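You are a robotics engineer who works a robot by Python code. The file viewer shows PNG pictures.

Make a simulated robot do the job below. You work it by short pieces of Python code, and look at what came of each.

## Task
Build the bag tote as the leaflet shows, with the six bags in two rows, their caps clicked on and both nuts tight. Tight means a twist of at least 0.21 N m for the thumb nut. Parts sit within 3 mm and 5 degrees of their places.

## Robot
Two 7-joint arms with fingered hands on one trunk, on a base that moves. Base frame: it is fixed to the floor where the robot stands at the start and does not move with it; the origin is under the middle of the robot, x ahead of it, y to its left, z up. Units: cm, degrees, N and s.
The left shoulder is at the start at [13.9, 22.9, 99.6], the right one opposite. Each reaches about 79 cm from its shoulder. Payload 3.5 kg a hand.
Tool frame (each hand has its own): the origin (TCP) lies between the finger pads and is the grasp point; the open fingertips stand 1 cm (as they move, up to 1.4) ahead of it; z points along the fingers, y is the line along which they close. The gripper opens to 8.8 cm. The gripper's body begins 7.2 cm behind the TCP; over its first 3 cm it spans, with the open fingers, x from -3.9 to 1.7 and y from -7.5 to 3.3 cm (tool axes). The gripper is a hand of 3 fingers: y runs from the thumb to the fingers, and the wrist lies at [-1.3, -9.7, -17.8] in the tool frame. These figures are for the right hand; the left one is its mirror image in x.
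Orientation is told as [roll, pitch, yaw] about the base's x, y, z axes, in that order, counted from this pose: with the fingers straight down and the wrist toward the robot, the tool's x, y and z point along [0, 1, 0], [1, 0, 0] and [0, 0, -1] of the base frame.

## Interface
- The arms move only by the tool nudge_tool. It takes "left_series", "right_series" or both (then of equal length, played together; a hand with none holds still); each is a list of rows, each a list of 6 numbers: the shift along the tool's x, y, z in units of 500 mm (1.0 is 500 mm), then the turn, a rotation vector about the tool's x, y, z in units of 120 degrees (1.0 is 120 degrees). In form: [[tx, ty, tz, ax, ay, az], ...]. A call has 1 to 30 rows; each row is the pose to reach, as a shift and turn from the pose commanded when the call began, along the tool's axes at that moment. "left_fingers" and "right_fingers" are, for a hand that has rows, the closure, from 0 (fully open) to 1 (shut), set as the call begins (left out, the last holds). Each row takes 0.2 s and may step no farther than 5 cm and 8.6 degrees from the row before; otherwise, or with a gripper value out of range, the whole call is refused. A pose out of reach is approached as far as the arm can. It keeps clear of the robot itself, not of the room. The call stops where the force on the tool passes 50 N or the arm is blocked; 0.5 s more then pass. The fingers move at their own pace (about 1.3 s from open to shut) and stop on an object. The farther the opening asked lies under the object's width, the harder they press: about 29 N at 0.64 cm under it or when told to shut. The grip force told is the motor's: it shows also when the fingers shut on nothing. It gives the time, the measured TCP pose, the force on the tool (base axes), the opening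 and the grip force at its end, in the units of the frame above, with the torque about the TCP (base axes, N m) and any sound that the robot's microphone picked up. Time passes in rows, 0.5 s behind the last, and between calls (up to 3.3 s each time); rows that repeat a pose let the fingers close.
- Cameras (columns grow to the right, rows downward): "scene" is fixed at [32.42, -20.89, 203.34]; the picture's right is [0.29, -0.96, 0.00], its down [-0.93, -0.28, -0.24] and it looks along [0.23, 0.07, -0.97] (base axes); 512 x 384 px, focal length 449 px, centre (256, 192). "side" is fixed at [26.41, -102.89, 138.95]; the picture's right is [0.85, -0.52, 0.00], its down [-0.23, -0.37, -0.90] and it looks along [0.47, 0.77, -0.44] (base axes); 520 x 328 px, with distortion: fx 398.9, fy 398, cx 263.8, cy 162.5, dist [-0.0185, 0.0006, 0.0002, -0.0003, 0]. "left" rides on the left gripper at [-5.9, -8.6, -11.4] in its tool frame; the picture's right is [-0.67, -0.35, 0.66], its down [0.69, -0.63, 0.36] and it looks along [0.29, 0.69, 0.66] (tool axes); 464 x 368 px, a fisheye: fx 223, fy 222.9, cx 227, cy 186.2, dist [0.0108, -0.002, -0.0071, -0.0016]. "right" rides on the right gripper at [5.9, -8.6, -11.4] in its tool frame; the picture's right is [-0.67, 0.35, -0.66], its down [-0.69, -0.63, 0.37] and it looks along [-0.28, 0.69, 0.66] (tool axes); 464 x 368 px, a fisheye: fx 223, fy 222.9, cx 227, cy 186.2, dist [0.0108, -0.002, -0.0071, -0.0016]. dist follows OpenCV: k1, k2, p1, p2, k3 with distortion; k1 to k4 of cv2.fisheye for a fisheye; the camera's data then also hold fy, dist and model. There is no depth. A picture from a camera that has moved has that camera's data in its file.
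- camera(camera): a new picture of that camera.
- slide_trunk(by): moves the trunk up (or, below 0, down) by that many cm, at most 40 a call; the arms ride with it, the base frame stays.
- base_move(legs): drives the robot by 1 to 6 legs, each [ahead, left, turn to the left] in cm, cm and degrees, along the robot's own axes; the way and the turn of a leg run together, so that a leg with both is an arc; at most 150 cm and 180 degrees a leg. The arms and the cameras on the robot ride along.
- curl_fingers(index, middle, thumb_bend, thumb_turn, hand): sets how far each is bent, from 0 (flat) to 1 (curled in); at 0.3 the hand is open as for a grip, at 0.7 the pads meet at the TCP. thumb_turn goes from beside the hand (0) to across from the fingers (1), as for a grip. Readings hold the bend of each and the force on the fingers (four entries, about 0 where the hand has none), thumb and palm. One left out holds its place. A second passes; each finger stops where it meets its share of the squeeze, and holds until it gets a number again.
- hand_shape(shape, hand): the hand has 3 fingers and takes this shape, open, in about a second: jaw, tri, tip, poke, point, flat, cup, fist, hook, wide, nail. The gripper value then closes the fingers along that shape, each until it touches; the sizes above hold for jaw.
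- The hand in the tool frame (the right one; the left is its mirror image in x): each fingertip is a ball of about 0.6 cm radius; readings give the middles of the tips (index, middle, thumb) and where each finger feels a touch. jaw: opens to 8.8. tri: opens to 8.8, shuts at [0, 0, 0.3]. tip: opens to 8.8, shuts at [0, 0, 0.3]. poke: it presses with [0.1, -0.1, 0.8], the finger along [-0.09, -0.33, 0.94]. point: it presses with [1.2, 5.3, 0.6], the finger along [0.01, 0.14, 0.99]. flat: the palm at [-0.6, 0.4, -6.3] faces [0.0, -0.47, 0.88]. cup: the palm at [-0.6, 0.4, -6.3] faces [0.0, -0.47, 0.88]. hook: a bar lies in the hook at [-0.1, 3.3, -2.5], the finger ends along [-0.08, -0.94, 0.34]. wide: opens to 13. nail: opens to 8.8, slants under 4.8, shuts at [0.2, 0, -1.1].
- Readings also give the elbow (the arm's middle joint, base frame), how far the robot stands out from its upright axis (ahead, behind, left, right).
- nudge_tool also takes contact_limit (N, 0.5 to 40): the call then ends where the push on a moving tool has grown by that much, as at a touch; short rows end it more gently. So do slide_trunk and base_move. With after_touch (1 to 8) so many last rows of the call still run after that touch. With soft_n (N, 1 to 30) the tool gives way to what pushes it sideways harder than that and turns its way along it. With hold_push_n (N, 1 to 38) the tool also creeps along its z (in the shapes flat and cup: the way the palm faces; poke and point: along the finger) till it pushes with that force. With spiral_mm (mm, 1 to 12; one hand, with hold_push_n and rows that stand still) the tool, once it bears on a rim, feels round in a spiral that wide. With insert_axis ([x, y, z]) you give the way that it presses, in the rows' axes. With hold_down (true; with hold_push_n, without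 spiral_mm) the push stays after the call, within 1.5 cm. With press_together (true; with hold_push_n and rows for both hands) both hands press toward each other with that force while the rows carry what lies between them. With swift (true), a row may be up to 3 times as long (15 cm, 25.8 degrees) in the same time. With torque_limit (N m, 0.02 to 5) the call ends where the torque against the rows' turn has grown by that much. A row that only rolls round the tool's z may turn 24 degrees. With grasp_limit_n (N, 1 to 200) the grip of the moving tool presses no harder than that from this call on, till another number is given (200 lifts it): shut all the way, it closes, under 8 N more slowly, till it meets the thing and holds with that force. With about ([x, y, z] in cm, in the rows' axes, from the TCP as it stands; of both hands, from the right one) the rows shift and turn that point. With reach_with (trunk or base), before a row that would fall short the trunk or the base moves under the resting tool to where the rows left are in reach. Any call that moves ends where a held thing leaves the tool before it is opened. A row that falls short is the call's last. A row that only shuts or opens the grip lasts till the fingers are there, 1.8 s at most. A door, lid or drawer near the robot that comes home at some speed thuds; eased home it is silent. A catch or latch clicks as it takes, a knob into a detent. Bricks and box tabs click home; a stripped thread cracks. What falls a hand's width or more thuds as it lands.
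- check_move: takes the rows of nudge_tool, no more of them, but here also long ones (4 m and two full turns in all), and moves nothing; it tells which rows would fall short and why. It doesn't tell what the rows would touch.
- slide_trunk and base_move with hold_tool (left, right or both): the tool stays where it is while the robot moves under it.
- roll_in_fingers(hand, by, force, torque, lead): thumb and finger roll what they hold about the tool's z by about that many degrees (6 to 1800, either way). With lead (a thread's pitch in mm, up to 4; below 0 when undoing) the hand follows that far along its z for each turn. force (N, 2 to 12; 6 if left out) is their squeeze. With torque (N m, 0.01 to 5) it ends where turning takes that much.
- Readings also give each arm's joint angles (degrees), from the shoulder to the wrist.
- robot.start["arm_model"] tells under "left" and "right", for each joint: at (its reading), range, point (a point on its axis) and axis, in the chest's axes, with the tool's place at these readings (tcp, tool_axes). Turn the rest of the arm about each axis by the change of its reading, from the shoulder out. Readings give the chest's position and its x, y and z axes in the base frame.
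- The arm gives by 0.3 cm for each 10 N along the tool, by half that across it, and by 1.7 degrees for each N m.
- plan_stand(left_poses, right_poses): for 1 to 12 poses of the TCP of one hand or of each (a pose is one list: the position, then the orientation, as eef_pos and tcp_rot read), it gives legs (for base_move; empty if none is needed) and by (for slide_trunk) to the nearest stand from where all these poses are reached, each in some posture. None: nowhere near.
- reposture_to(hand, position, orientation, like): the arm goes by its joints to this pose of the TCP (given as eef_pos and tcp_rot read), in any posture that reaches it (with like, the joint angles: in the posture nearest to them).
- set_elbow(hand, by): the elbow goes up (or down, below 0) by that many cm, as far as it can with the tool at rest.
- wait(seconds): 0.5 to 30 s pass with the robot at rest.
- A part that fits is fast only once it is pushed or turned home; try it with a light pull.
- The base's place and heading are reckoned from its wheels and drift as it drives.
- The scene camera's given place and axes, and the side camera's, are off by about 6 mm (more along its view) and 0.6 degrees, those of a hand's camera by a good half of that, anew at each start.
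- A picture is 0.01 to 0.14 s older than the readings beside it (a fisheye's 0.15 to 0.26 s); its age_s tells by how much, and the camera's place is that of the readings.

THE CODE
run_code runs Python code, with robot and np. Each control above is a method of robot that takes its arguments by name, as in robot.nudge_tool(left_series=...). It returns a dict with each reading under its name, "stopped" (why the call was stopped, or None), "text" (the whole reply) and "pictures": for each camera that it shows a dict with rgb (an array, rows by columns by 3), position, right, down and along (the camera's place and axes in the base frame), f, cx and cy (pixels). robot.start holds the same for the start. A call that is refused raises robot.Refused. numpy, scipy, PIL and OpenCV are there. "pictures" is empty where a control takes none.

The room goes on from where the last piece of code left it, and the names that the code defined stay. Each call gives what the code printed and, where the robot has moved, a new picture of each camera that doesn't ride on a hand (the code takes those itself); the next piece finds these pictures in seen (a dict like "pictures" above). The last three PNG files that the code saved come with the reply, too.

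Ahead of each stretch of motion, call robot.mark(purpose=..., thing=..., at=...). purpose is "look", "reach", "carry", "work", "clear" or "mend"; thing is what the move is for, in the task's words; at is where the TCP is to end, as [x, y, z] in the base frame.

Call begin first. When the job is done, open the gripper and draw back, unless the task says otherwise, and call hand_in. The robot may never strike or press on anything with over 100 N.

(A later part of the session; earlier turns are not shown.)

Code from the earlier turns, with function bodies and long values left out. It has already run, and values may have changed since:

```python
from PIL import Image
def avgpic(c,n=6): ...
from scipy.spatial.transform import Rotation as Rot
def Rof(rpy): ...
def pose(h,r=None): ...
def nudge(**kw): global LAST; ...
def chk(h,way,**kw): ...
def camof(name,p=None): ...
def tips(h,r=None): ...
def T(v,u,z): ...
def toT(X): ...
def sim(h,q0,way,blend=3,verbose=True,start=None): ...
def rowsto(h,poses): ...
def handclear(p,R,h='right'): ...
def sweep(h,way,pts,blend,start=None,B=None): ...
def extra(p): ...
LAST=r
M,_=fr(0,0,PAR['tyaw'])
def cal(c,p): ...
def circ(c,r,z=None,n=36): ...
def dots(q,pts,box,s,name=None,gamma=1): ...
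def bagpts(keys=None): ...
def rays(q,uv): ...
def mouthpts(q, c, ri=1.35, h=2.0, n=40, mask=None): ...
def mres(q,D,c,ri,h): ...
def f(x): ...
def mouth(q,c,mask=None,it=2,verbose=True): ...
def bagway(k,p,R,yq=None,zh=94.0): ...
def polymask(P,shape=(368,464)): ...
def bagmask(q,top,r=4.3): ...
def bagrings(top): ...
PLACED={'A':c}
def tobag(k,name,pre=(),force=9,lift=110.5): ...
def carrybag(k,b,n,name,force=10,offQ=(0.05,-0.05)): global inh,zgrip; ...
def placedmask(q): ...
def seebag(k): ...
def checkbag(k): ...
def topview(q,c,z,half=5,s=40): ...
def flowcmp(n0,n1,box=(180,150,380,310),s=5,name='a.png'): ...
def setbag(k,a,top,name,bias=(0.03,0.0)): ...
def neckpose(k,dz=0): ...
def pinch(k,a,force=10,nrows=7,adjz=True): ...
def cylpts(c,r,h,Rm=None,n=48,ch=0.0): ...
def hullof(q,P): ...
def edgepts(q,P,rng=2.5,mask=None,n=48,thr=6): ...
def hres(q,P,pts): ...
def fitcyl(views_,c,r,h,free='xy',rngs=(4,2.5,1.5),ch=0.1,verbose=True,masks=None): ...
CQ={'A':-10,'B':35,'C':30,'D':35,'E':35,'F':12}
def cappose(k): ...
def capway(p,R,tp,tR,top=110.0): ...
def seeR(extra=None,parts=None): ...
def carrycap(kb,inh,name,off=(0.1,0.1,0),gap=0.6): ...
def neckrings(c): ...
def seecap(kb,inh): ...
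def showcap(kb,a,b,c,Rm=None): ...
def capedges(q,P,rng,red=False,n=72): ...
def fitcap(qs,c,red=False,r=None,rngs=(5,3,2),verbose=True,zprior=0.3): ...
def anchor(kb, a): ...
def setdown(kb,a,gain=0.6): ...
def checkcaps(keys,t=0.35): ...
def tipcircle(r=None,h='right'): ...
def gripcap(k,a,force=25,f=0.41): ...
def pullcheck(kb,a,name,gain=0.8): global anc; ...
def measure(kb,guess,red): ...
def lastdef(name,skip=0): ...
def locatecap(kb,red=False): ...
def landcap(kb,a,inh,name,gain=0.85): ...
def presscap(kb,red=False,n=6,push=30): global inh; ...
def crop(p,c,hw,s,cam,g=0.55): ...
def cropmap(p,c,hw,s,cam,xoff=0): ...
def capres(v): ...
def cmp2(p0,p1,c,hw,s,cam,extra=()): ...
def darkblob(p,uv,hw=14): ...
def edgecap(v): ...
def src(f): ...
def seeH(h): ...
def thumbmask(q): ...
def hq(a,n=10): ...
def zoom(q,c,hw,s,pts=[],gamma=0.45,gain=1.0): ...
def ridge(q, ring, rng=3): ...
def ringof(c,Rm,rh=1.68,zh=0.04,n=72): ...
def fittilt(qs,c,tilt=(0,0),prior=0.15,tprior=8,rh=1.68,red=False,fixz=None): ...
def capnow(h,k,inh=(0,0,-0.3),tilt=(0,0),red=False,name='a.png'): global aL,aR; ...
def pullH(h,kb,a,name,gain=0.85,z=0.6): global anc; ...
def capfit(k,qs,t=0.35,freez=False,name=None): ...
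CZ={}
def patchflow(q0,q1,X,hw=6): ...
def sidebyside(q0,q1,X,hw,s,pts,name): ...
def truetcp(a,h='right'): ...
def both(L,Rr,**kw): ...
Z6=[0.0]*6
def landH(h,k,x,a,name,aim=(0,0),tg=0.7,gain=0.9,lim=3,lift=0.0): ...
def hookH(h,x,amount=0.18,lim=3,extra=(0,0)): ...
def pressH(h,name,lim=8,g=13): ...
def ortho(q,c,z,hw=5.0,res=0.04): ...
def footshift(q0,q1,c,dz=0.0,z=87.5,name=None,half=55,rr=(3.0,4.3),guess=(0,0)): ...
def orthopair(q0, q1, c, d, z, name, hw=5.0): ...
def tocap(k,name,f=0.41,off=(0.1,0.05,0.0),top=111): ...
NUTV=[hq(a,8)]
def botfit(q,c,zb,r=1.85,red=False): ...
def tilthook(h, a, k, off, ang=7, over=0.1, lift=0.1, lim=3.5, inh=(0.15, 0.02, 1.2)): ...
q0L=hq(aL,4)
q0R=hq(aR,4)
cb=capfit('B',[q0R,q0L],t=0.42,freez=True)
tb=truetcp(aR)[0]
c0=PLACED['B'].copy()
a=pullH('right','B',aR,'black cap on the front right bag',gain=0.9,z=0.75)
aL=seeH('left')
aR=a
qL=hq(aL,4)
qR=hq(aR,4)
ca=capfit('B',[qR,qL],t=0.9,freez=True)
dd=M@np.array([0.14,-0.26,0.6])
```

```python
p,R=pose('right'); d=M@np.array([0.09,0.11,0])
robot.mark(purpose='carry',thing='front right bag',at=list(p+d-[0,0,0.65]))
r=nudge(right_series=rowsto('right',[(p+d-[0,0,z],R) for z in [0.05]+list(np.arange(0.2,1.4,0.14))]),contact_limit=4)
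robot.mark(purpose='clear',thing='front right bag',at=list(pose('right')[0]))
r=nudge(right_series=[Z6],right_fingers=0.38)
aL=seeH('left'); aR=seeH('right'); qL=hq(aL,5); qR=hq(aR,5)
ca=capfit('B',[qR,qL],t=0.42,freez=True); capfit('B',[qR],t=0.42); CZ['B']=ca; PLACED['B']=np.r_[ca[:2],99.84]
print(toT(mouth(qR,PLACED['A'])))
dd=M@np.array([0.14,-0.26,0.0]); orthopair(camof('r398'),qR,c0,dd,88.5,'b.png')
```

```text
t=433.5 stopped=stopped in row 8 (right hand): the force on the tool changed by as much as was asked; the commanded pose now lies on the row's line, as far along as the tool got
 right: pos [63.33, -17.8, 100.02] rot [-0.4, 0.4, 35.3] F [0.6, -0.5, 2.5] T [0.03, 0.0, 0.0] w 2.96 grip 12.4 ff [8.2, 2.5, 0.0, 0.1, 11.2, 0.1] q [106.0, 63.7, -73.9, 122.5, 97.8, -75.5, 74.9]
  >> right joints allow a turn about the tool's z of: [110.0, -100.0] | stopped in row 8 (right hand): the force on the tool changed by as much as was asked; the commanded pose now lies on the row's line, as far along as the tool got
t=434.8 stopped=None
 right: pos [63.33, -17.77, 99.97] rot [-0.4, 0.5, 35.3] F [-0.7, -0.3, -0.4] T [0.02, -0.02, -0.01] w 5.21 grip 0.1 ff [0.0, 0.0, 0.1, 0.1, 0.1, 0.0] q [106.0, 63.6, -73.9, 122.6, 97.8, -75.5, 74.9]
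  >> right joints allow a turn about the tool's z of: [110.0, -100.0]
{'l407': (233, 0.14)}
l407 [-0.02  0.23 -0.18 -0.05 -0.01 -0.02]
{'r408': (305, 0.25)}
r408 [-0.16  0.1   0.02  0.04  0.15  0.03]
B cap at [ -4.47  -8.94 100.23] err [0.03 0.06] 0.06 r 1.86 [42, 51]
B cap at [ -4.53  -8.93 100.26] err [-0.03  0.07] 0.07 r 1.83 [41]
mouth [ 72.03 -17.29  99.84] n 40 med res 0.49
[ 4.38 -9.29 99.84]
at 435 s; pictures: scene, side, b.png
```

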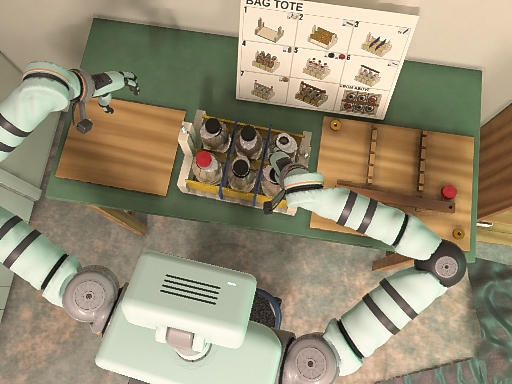

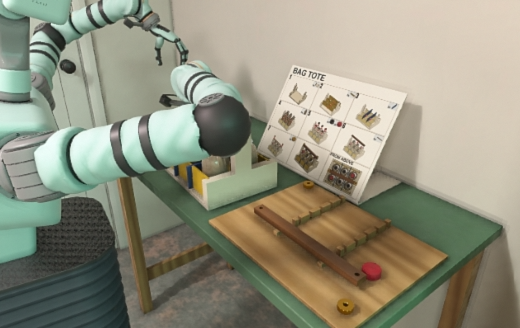

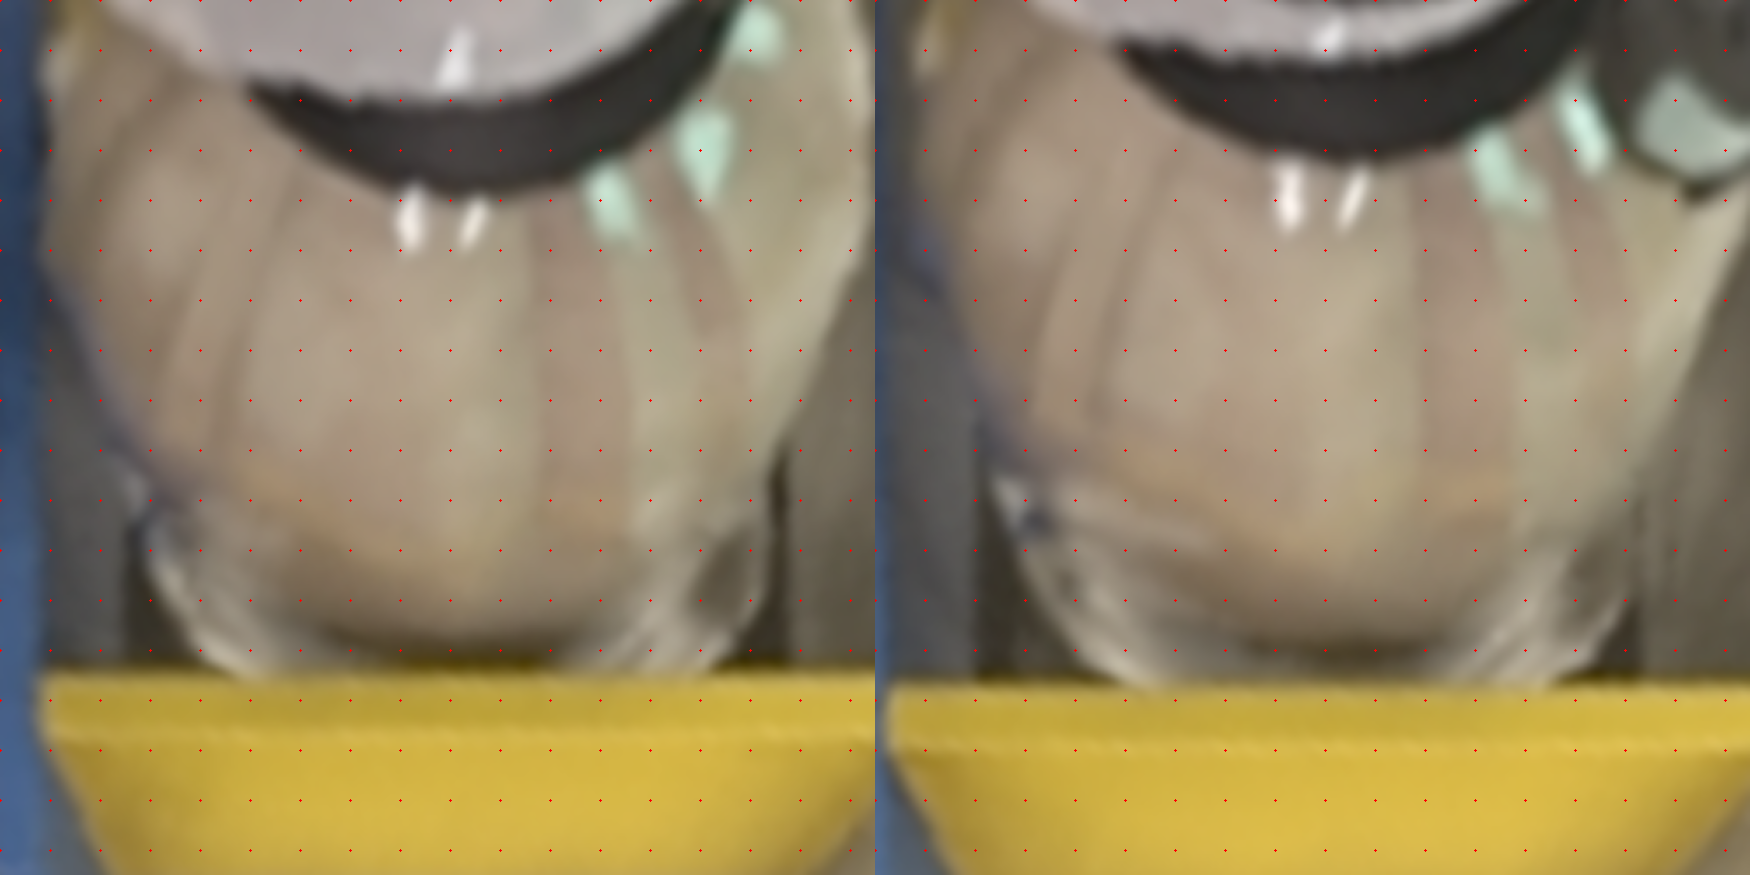

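```python
p,R=pose('right'); g,Rg=cappose('r2'); way=capway(p,R,g+[0,0,1.8],Rg,top=111)
q1=sim('right',LAST['right_joint angles'],way,blend=7); sweep('right',way,tips('right')-[0,0,0.6],7); chk('right',way,blend=7)
tR=Rof([0,0,CQ['A']]); tp=PLACED['A']+[0,0,2.0]
way2=capway(g,Rg,tp,tR,top=110.5); sim('right',q1,way2,blend=7,start=(g,Rg)); 
for yw in (-25,-10,0,10): print(yw,handclear(PLACED['A']+[0,0,0.1],Rof([0,0,yw])))
```

```text
[ 94.  83. -96.  84.  88. -80. 115.] elbow [ 41.57 -60.01 115.34] min clear [28.6 18.2 13.1 12.3] margin 23
held clearance [ 4.9  4.9  4.9  5.   5.4  5.   4.4  3.8  3.4  3.3  3.4  3.4  3.5  4.2  5.4  6.7  8.2  9.8 11.3 12.9 14.2 15.4 16.5 17.7 18.9 20.1 21.4 22.6 23.9 25.1 26.4
 27.7 29.  30.3 31.3 32.1 32.9 33.8 34.7 35.4 35.8 35.9 36.  36.  36.  36.  36.  36.  36.  36.  36.  36.  36. ] {'knuckle': 3.5, 'palm': 4.8, 'flange': 8.2, 'wrist': 12.6, 'cam': 13.7}
right check: every row is in reach
right fingertips at the last pose, as now bent (base frame): [[76.7, -65.0, 87.9], [75.3, -65.7, 87.9], [72.9, -59.5, 88.1]]
[ 119.   48.  -84.   99.  106. -101.  120.] elbow [ 51.83 -43.17 122.5 ] min clear [23.3 17.1 12.5 11.4] margin 43
-25 {'knuckle': 2.7, 'palm': 3.6, 'flange': 6.2, 'wrist': 10.4, 'cam': 12.4}
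-10 {'knuckle': 3.2, 'palm': 2.8, 'flange': 5.0, 'wrist': 9.2, 'cam': 12.0}
0 {'knuckle': 3.6, 'palm': 2.4, 'flange': 4.2, 'wrist': 8.5, 'cam': 11.0}
10 {'knuckle': 3.9, 'palm': 2.0, 'flange': 3.5, 'wrist': 7.9, 'cam': 9.9}
at 435 s; pictures: scene, side
```

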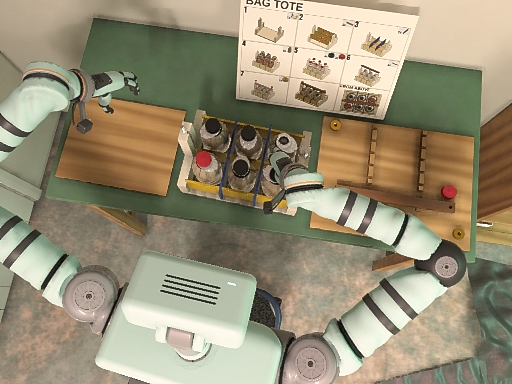

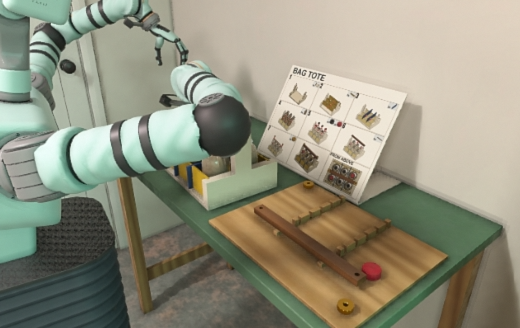

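```python
a=tocap('r2','red cap for the back right bag',f=0.42,off=(0.05,0,0))
aL=seeH('left'); qL=hq(aL,5); sc=cal('scene',avgpic('scene',8))
for k in 'BC': capfit(k,[sc,qL],t=0.42); capfit(k,[sc],t=0.42)
print(toT(mouth(sc,PLACED['A'])))
NUTV.append(hq(a,8))
Image.fromarray(camof(a)['rgb']).resize((1392,1104),Image.BICUBIC).save('b.png')
```

```text
[ 94.  83. -96.  84.  88. -80. 115.] elbow [ 41.61 -59.99 115.33] min clear [28.6 18.2 13.1 12.3] margin 23
held clearance [ 4.9  4.9  4.9  5.   5.4  5.   4.4  3.8  3.4  3.3  3.4  3.4  3.5  4.2  5.4  6.7  8.2  9.8 11.3 12.9 14.2 15.4 16.5 17.7 18.9 20.1 21.4 22.6 23.9 25.1 26.4
 27.7 29.  30.3 31.3 32.1 32.9 33.8 34.7 35.4 35.8 35.9 36.  36.  36.  36.  36.  36.  36.  36.  36.  36.  36. ] {'knuckle': 3.5, 'palm': 4.8, 'flange': 8.2, 'wrist': 12.6, 'cam': 13.7}
t=440.9 stopped=None
 right: pos [74.56, -62.45, 88.26] rot [0.3, 0.6, -60.4] F [0.6, 0.0, -0.7] T [0.01, 0.02, 0.04] w 5.06 grip 0.0 ff [0.0, 0.1, 0.0, 0.0, 0.1, 0.1] q [93.9, 83.1, -96.0, 84.3, 88.0, -79.4, 115.0]
  >> right joints allow a turn about the tool's z of: [70.0, -120.0]
{'r409': (31, 0.07)}
r409 [-0.11  0.03 -0.04 -0.01 -0.07  0.02]
{'l410': (268, 0.16)}
l410 [ 0.01  0.18  0.01 -0.1   0.    0.05]
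B cap at [ -4.42  -8.94 100.26] err [0.08 0.06] 0.1 r 1.84 [36, 54]
B cap at [ -4.59  -9.14 100.26] err [-0.09 -0.14] 0.16 r 2.0 [45]
C cap at [  4.3    0.08 100.26] err [-0.2   0.08] 0.22 r 1.84 [43, 40]
C cap at [  4.29   0.05 100.26] err [-0.21  0.05] 0.22 r 1.84 [43]
mouth [ 72.02 -16.81  99.84] n 40 med res 0.18
[ 4.41 -8.81 99.84]
at 441 s; pictures: scene, side, b.png
```

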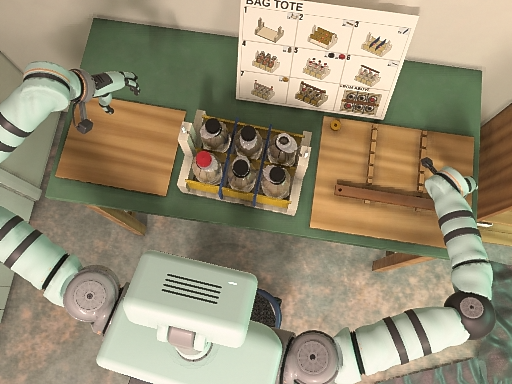

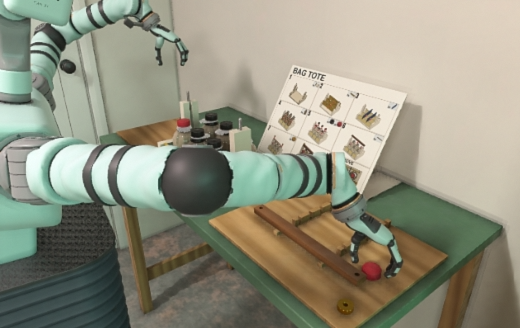

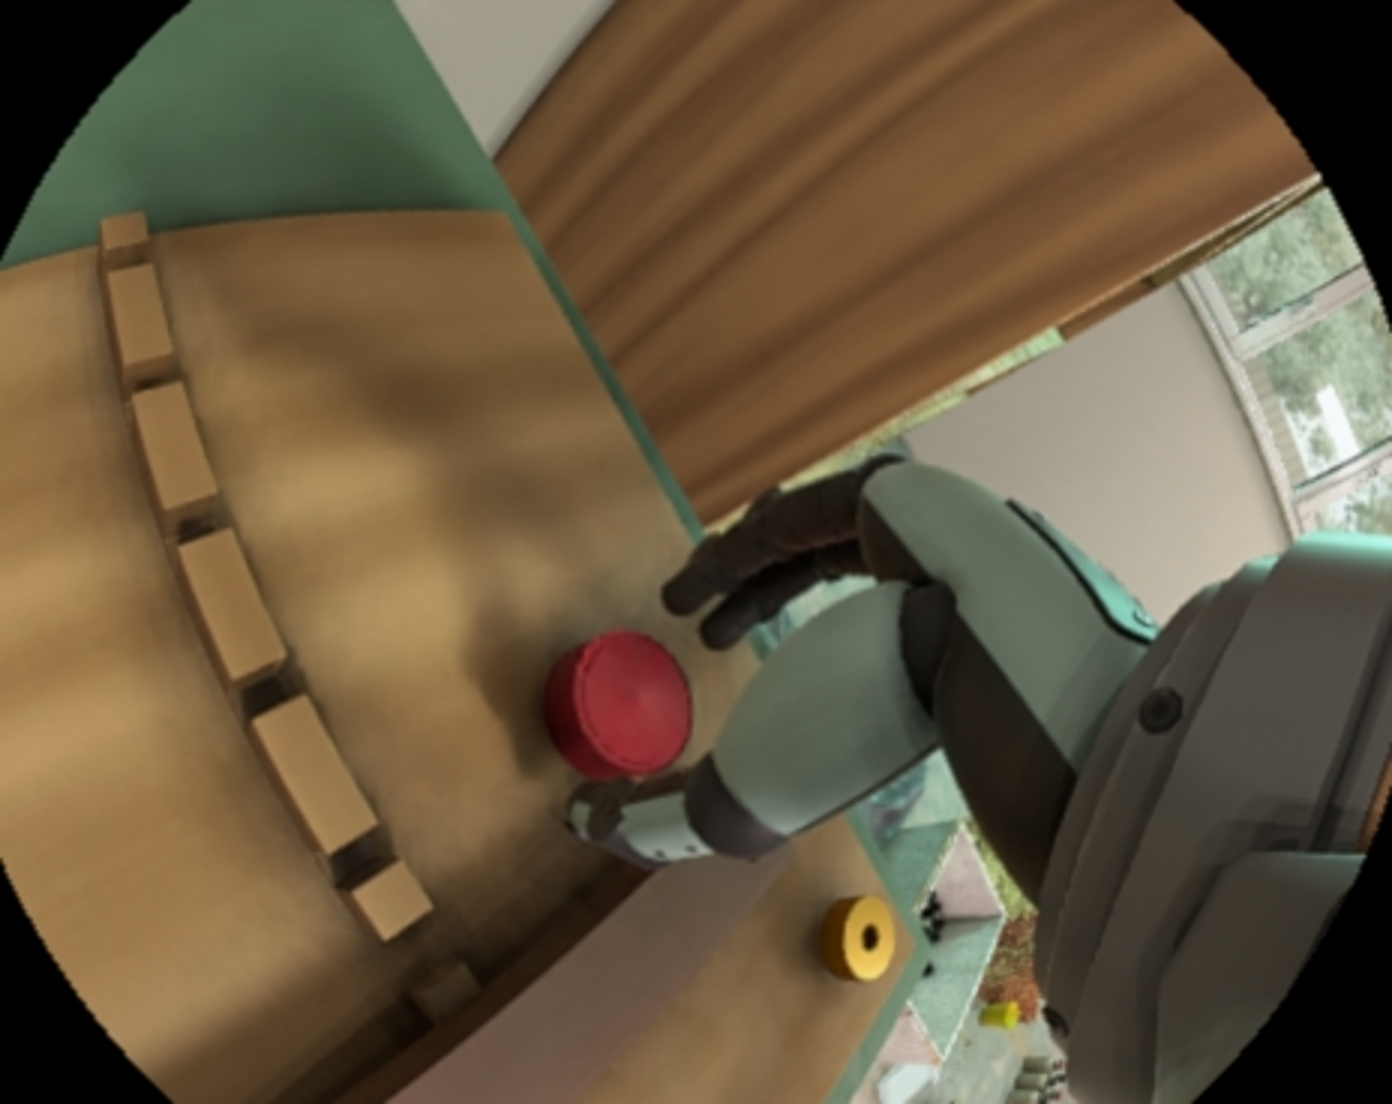

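```python
out=gripcap('r2',a,force=8,f=0.42); print(out)
```

```text
cap [ 74.71 -62.54  87.12] [0.01 0.07 0.  ] in tool [-0.12  0.24  1.07]
t=442.1 stopped=None
 right: pos [74.71, -62.61, 86.9] rot [0.2, 0.1, -59.8] F [0.4, -0.4, 0.5] T [0.04, -0.02, 0.0] w 5.01 grip 0.0 ff [0.1, 0.2, 0.0, 0.0, 0.0, 0.0] q [92.3, 82.4, -96.2, 83.9, 86.0, -77.5, 115.2]
  >> right joints allow a turn about the tool's z of: [70.0, -50.0]
{'r411': (33, 0.07)}
r411 [-0.04 -0.1  -0.18  0.05 -0.06 -0.01]
before closing, in tool [-0.07  0.12 -0.21]
t=443.6 stopped=None
 right: pos [74.67, -62.67, 86.9] rot [0.2, 0.0, -59.8] F [-0.7, -1.3, 1.6] T [-0.01, -0.05, -0.02] w 3.0 grip 5.0 ff [3.7, 1.0, 0.0, 0.0, 4.0, 0.0] q [92.3, 82.4, -96.2, 83.9, 86.0, -77.5, 115.2]
  >> right joints allow a turn about the tool's z of: [70.0, -50.0]
[[0.5, 2.09, 0.43], [-0.86, 2.07, 0.25], [0.0, -2.31, 0.31]] [[0.58, 1.85, 0.47], [-0.61, 1.73, 0.28], [0.12, -1.74, 0.27]] [-0.15 -0.06  2.25]
{'r412': (33, 0.08)}
r412 [-0.1  -0.08 -0.11  0.03 -0.06 -0.01]
tcp [ 74.71 -62.42  86.87] [  0.22   0.01 -59.82] cap as before in tool [-0.06  0.11 -0.25]
('r412', array([ 74.71, -62.54,  87.12]))
at 444 s; pictures: scene, side, a.png
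```

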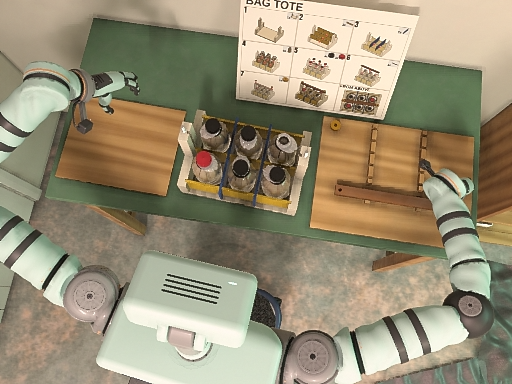

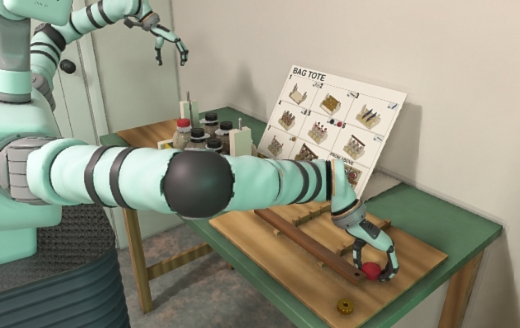

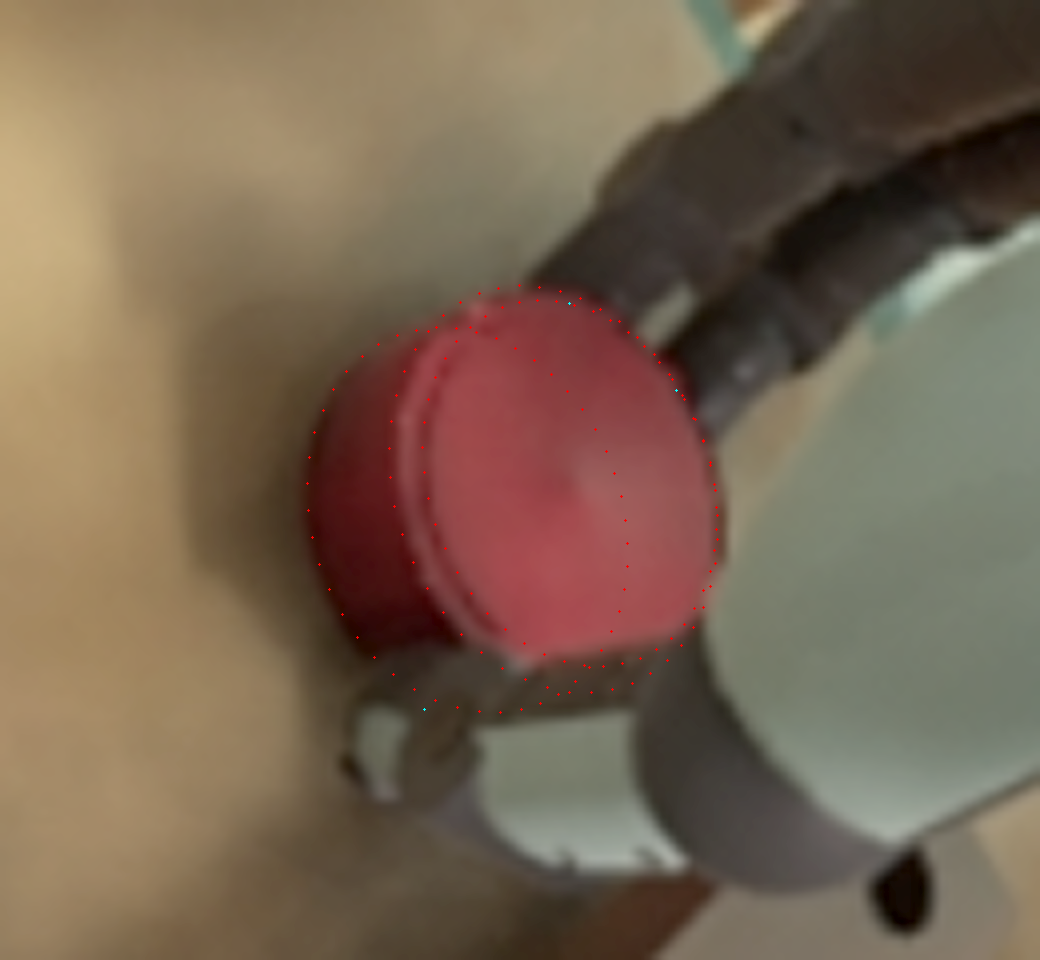

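```python
inh=np.array([0.0,0.08,-0.25]); PLACED['A']=T(4.41,-8.82,99.84)
carrycap('A',inh,'red cap for the back right bag',off=(0.05,0.05,0),gap=0.7)
x=capnow('right','A',inh,(0,0),red=True); print(tipcircle())
pt,Rt=truetcp(aR); zb=pt[2]-1.27
for n_ in (aR,aL):
    c,n,res=botfit(camof(n_),PLACED['A'],zb,red=True); print(n_,(toT(c)-toT(PLACED['A'])),n,round(res,2))
```

```text
held clearance [37.5 37.5 37.5 37.5 37.5 37.5 37.5 37.5 37.5 37.5 37.5 37.5 37.2 36.8 36.1 35.  33.8 32.4 30.9 29.5 28.1 26.6 25.2 23.8 22.3 20.9 19.5 18.1 16.7 15.4 14.
 12.7 11.4 10.   8.7  7.4  6.2  5.1  4.3  3.6  3.4  3.3  3.4  3.7  4.1  3.9  3.3  3.1  3.1  3.1] {'knuckle': 4.1, 'palm': 3.8, 'flange': 6.4, 'wrist': 10.8, 'cam': 12.9}
t=449.2 stopped=None
 right: pos [71.93, -16.65, 101.35] rot [-0.3, 0.2, -10.0] F [-0.1, 1.4, -0.5] T [-0.01, -0.03, 0.01] w 2.82 grip 8.3 ff [5.7, 2.0, 0.1, 0.0, 7.8, 0.1] q [117.9, 46.9, -84.9, 99.7, 103.9, -99.5, 120.6]
  >> right joints allow a turn about the tool's z of: [70.0, -140.0]
[[0.49, 2.03, 0.39], [-1.01, 1.92, 0.3], [0.03, -2.26, 0.3]] [[0.52, 1.71, 0.44], [-0.65, 1.52, 0.29], [0.08, -1.72, 0.32]] [52.05, -43.07, 121.67]
{'l413': (233, 0.13)}
l413 [-0.01  0.14 -0.1  -0.07 -0.02  0.02]
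{'r414': (222, 0.24)}
r414 [-0.16 -0.23 -0.04 -0.03  0.2   0.13]
n [11, 17] [6, 0] res 0.1
tcp [0.13 0.43 1.6 ] [ -0.2    0.09 -10.13] top [0.13 0.53 2.03] bottom [0.24 0.56 0.53] tilt about v,u [ 1.12 -4.53] in tool [ 0.09 -0.03 -0.43]
[-0.11 -0.08  2.19]
r414 [0.28 0.42 0.33] 18 0.08
l413 [0.38 0.25 0.33] 21 0.08
at 449 s; pictures: scene, side, a.png
```

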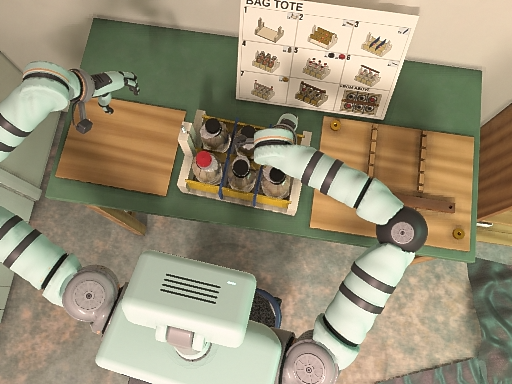

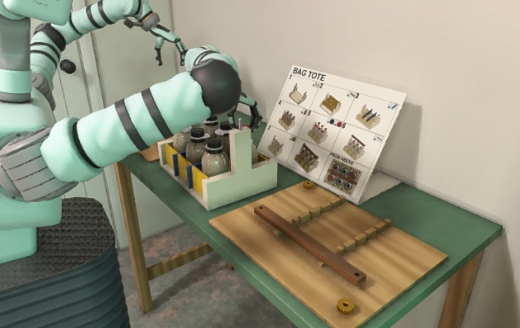

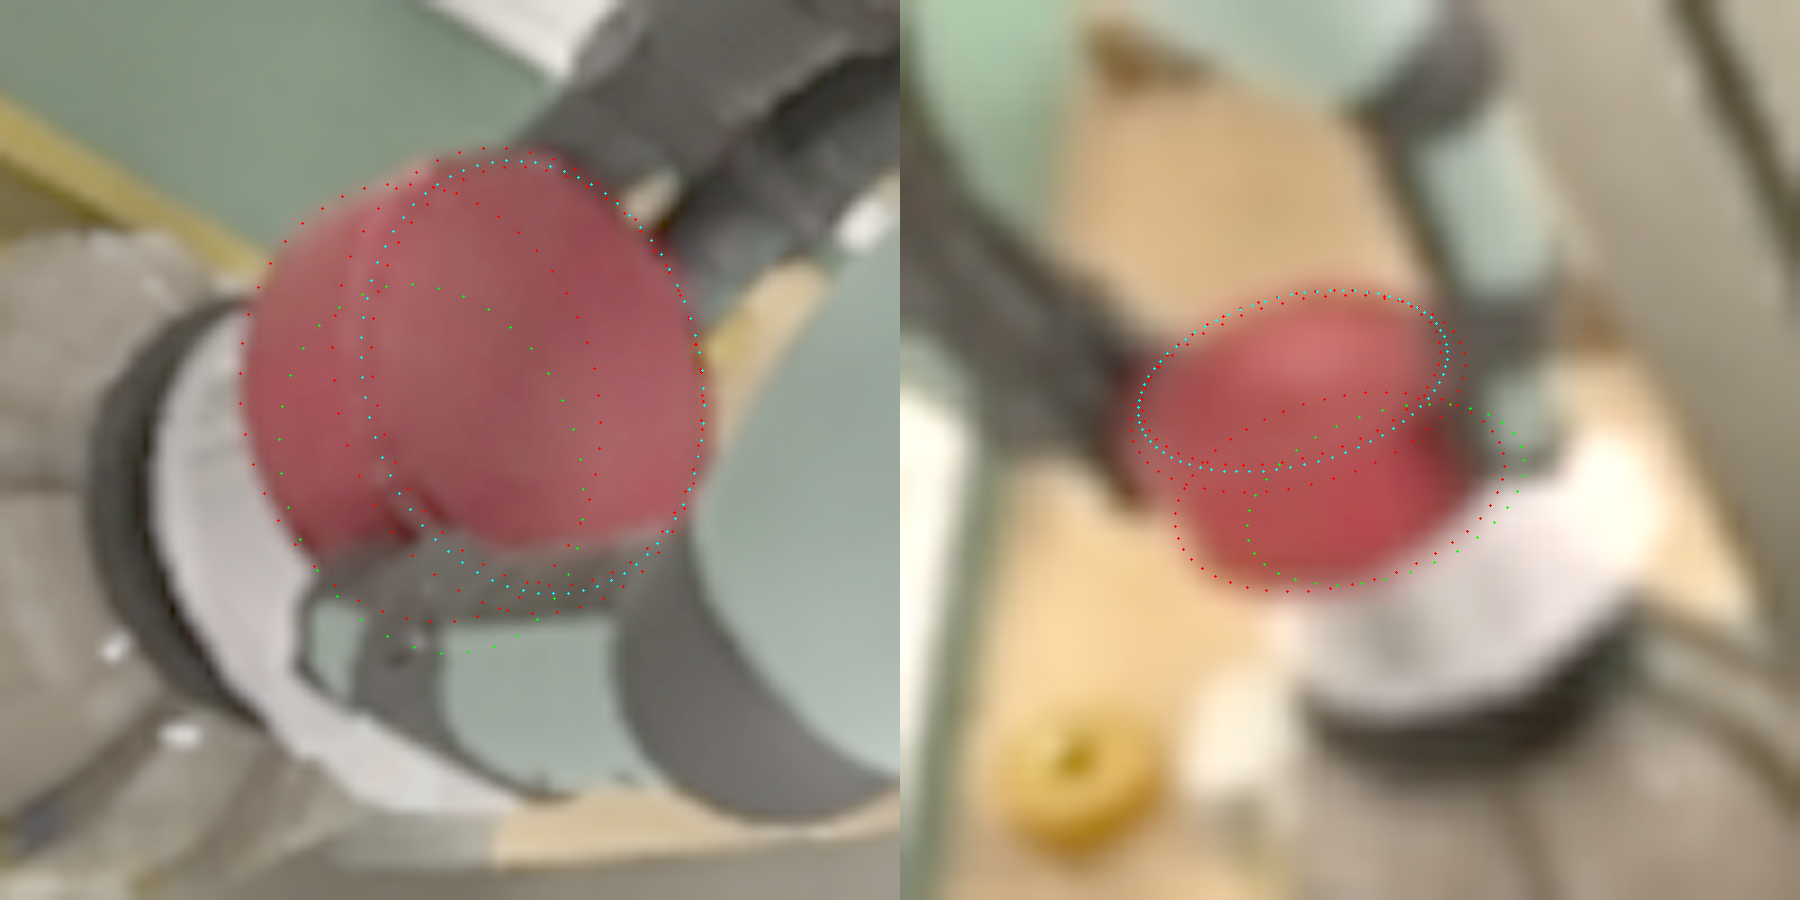

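```python
refA=(hq(aR,4),hq(aL,4))
robot.mark(purpose='work',thing='red cap on the back right bag',at=list(PLACED['A']+[0,0,0.1]))
def tilthook(h,off,gap,ang=7,over=0.1,lim=3.5,inh=(0.0,0.02,1.25)):
    p,R=pose(h); b=p+R@np.array(inh); dl=np.linalg.norm(off); e=M@np.r_[off,0]/dl; ax=np.cross([0,0,1.],e)
    def P(th,s,z): D=Rot.from_rotvec(ax*np.radians(th)).as_matrix(); return (b+D@(p-b)+e*s+[0,0,z-gap],D@R)
    s=-(dl+over)
    rows=[P(ang*0.5,0,gap*0.6+0.03),P(ang,0,0.07),P(ang,s*0.35,0.05),P(ang,s*0.7,0.05),P(ang,s,0.04),P(ang,s,0.02)]
    rows+=[P(ang*max(0,1-z/0.45),s+over*min(1,z/0.9),-z) for z in np.arange(0.08,1.7,0.14)]
    r=nudge(**{h+'_series':rowsto(h,rows)},contact_limit=lim); print(r[h+'_fingertips']); return r
r=tilthook('right',np.array([0.22,0.37]),0.27,over=0.08)
x=capnow('right','A',(0.0,0.0,-0.36),(0,0),red=True)
```

```text
t=453.5 stopped=stopped in row 18 (right hand): the force on the tool changed by as much as was asked; the commanded pose now lies on the row's line, as far along as the tool got
 right: pos [71.97, -17.01, 99.92] rot [-0.3, 0.1, -10.0] F [-0.5, -0.8, 2.1] T [0.03, -0.01, 0.02] w 2.79 grip 7.4 ff [5.7, 2.2, 0.1, 0.0, 7.2, 0.1] q [116.4, 47.2, -85.7, 101.3, 101.6, -98.3, 121.6]
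  >> right joints allow a turn about the tool's z of: [70.0, -140.0] | heard: snap | stopped in row 18 (right hand): the force on the tool changed by as much as was asked; the commanded pose now lies on the row's line, as far along as the tool got
[[0.48, 1.98, 0.32], [-0.88, 1.93, 0.29], [0.03, -2.32, 0.33]]
{'l415': (232, 0.14)}
l415 [ 0.01  0.14 -0.09 -0.06 -0.03  0.02]
{'r416': (228, 0.18)}
r416 [-0.11 -0.06  0.02  0.12  0.09  0.11]
n [8, 9] [6, 0] res 0.13
tcp [-0.06  0.04 -0.02] [ -0.23  -0.03 -10.11] top [-0.17  0.25  0.71] bottom [-0.04  0.18 -0.78] tilt about v,u [-2.68 -5.18] in tool [ 0.17 -0.15 -0.73]
at 454 s; pictures: scene, side, a.png
```

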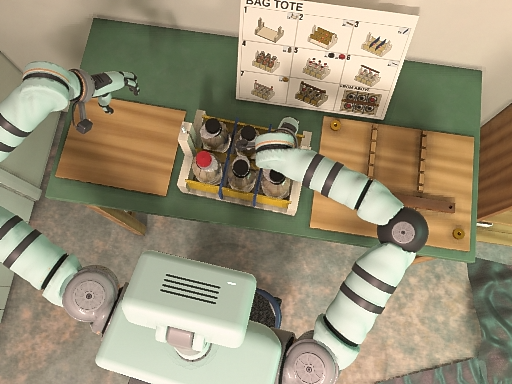

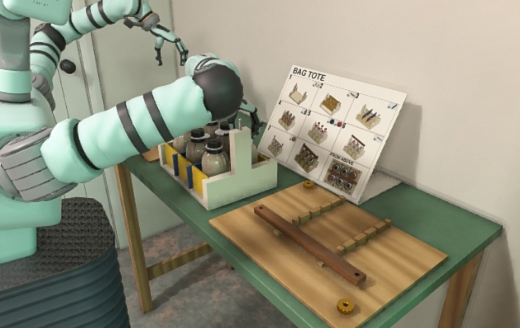

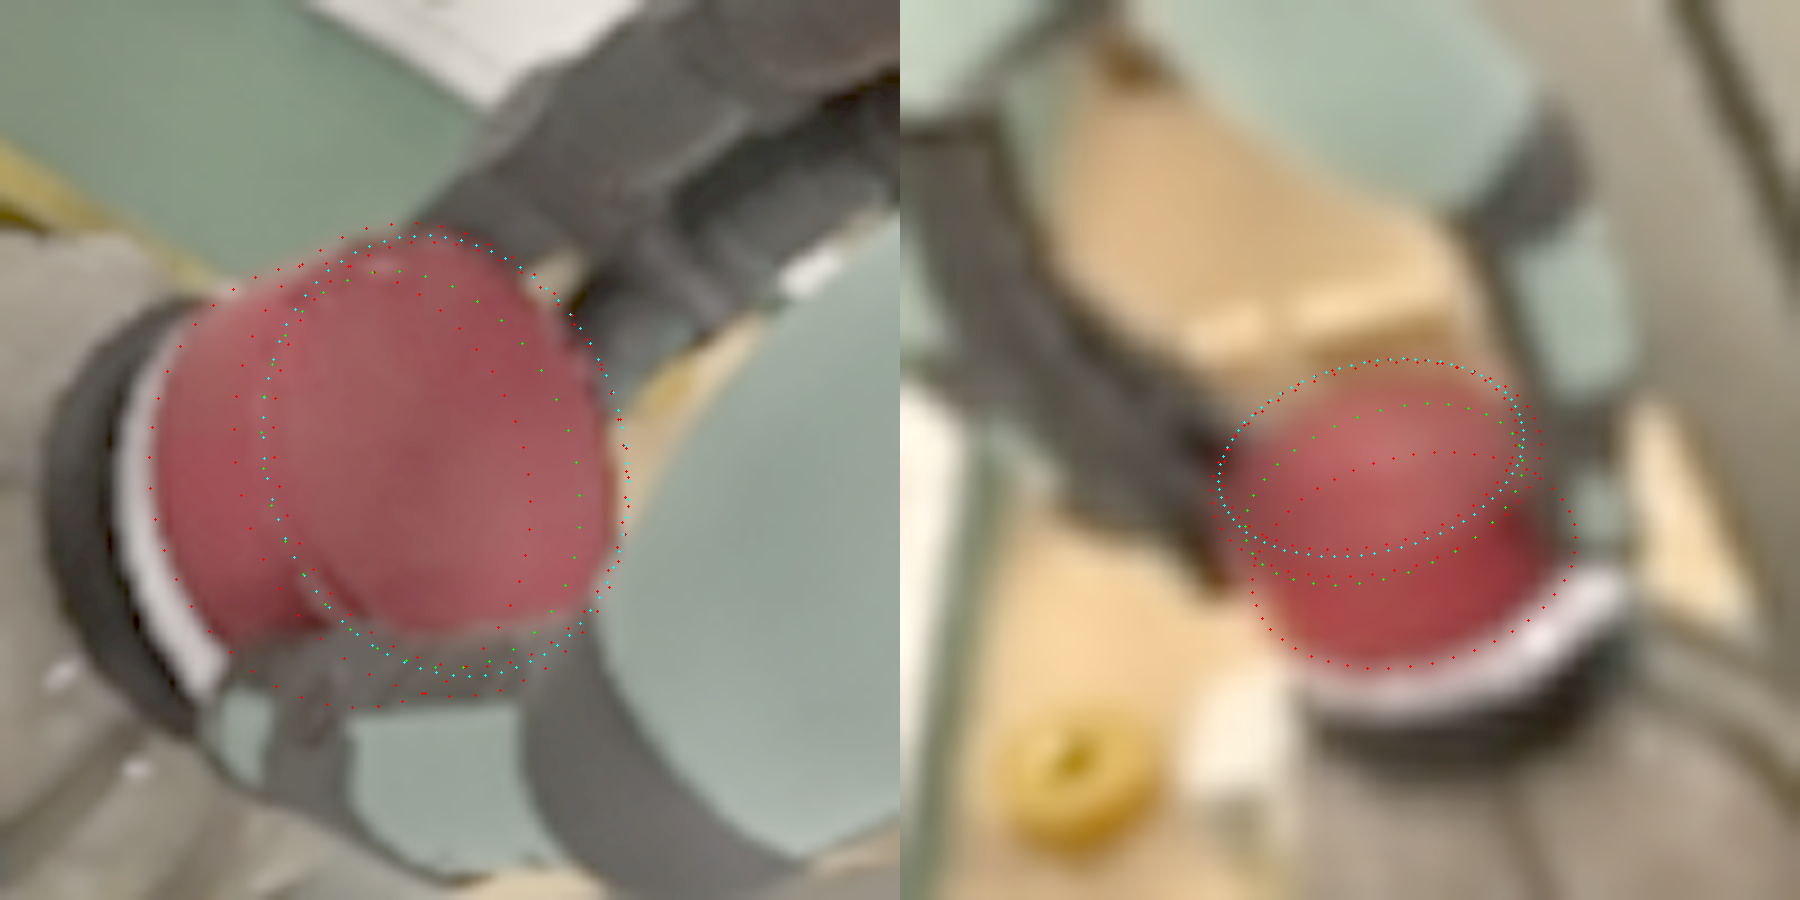

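```python
pressH('right','red cap on the back right bag',g=12)
aR=seeH('right'); tb=truetcp(aR)[0]; c0=PLACED['A'].copy()
a=pullH('right','A',aR,'red cap on the back right bag',gain=0.7,z=0.75)
aL=seeH('left'); aR=a; qL=hq(aL,4); qR=hq(aR,4); dt=truetcp(aR)[0]-tb; print('tcp moved',M.T@dt)
dd=M@np.array([0.09,-0.18,dt[2]-0.05]); orthopair(refA[0],qR,c0,dd,88.5,'b.png'); orthopair(refA[1],qL,c0,dd,92,'a.png',hw=6)
```

```text
t=455.1 stopped=stopped in row 5 (right hand): the force on the tool changed by as much as was asked; the commanded pose now lies on the row's line, as far along as the tool got
 right: pos [71.93, -17.01, 99.88] rot [-0.4, 0.0, -10.0] F [-0.4, 0.2, 4.0] T [0.02, -0.03, 0.02] w 2.66 grip 11.9 ff [9.1, 3.0, 0.1, 0.1, 12.2, 0.0] q [116.3, 47.3, -85.8, 101.4, 101.5, -98.3, 121.7]
  >> right joints allow a turn about the tool's z of: [70.0, -140.0] | stopped in row 5 (right hand): the force on the tool changed by as much as was asked; the commanded pose now lies on the row's line, as far along as the tool got
[[0.66, 1.95, 0.32], [-0.96, 1.78, 0.35], [0.02, -2.21, 0.31]] [ 0.05 -0.09  2.12]
{'r417': (224, 0.19)}
r417 [-0.11 -0.07  0.03  0.1   0.06  0.1 ]
t=456.6 stopped=None
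 right: pos [71.87, -17.03, 100.5] rot [-0.4, 0.1, -10.0] F [-0.4, 0.3, -2.6] T [0.01, 0.02, -0.04] w 2.68 grip 12.1 ff [9.1, 3.6, 0.0, 0.0, 11.7, 0.0] q [116.9, 47.5, -85.6, 101.2, 102.3, -98.7, 121.3]
  >> right joints allow a turn about the tool's z of: [70.0, -140.0]
mean force [0.16, 0.01, -2.57]
{'r418': (243, 0.21)}
r418 [-0.28 -0.11 -0.09  0.02  0.03  0.18]
neck [  4.48  -8.88 100.37] foot [ 4.47 -8.89 86.67] [ 0.1  -0.06  2.12]
{'l419': (229, 0.13)}
l419 [ 0.01  0.13 -0.08 -0.06 -0.03  0.03]
tcp moved [ 0.07 -0.06  0.53]
at 457 s; pictures: scene, side, b.png, a.png
```

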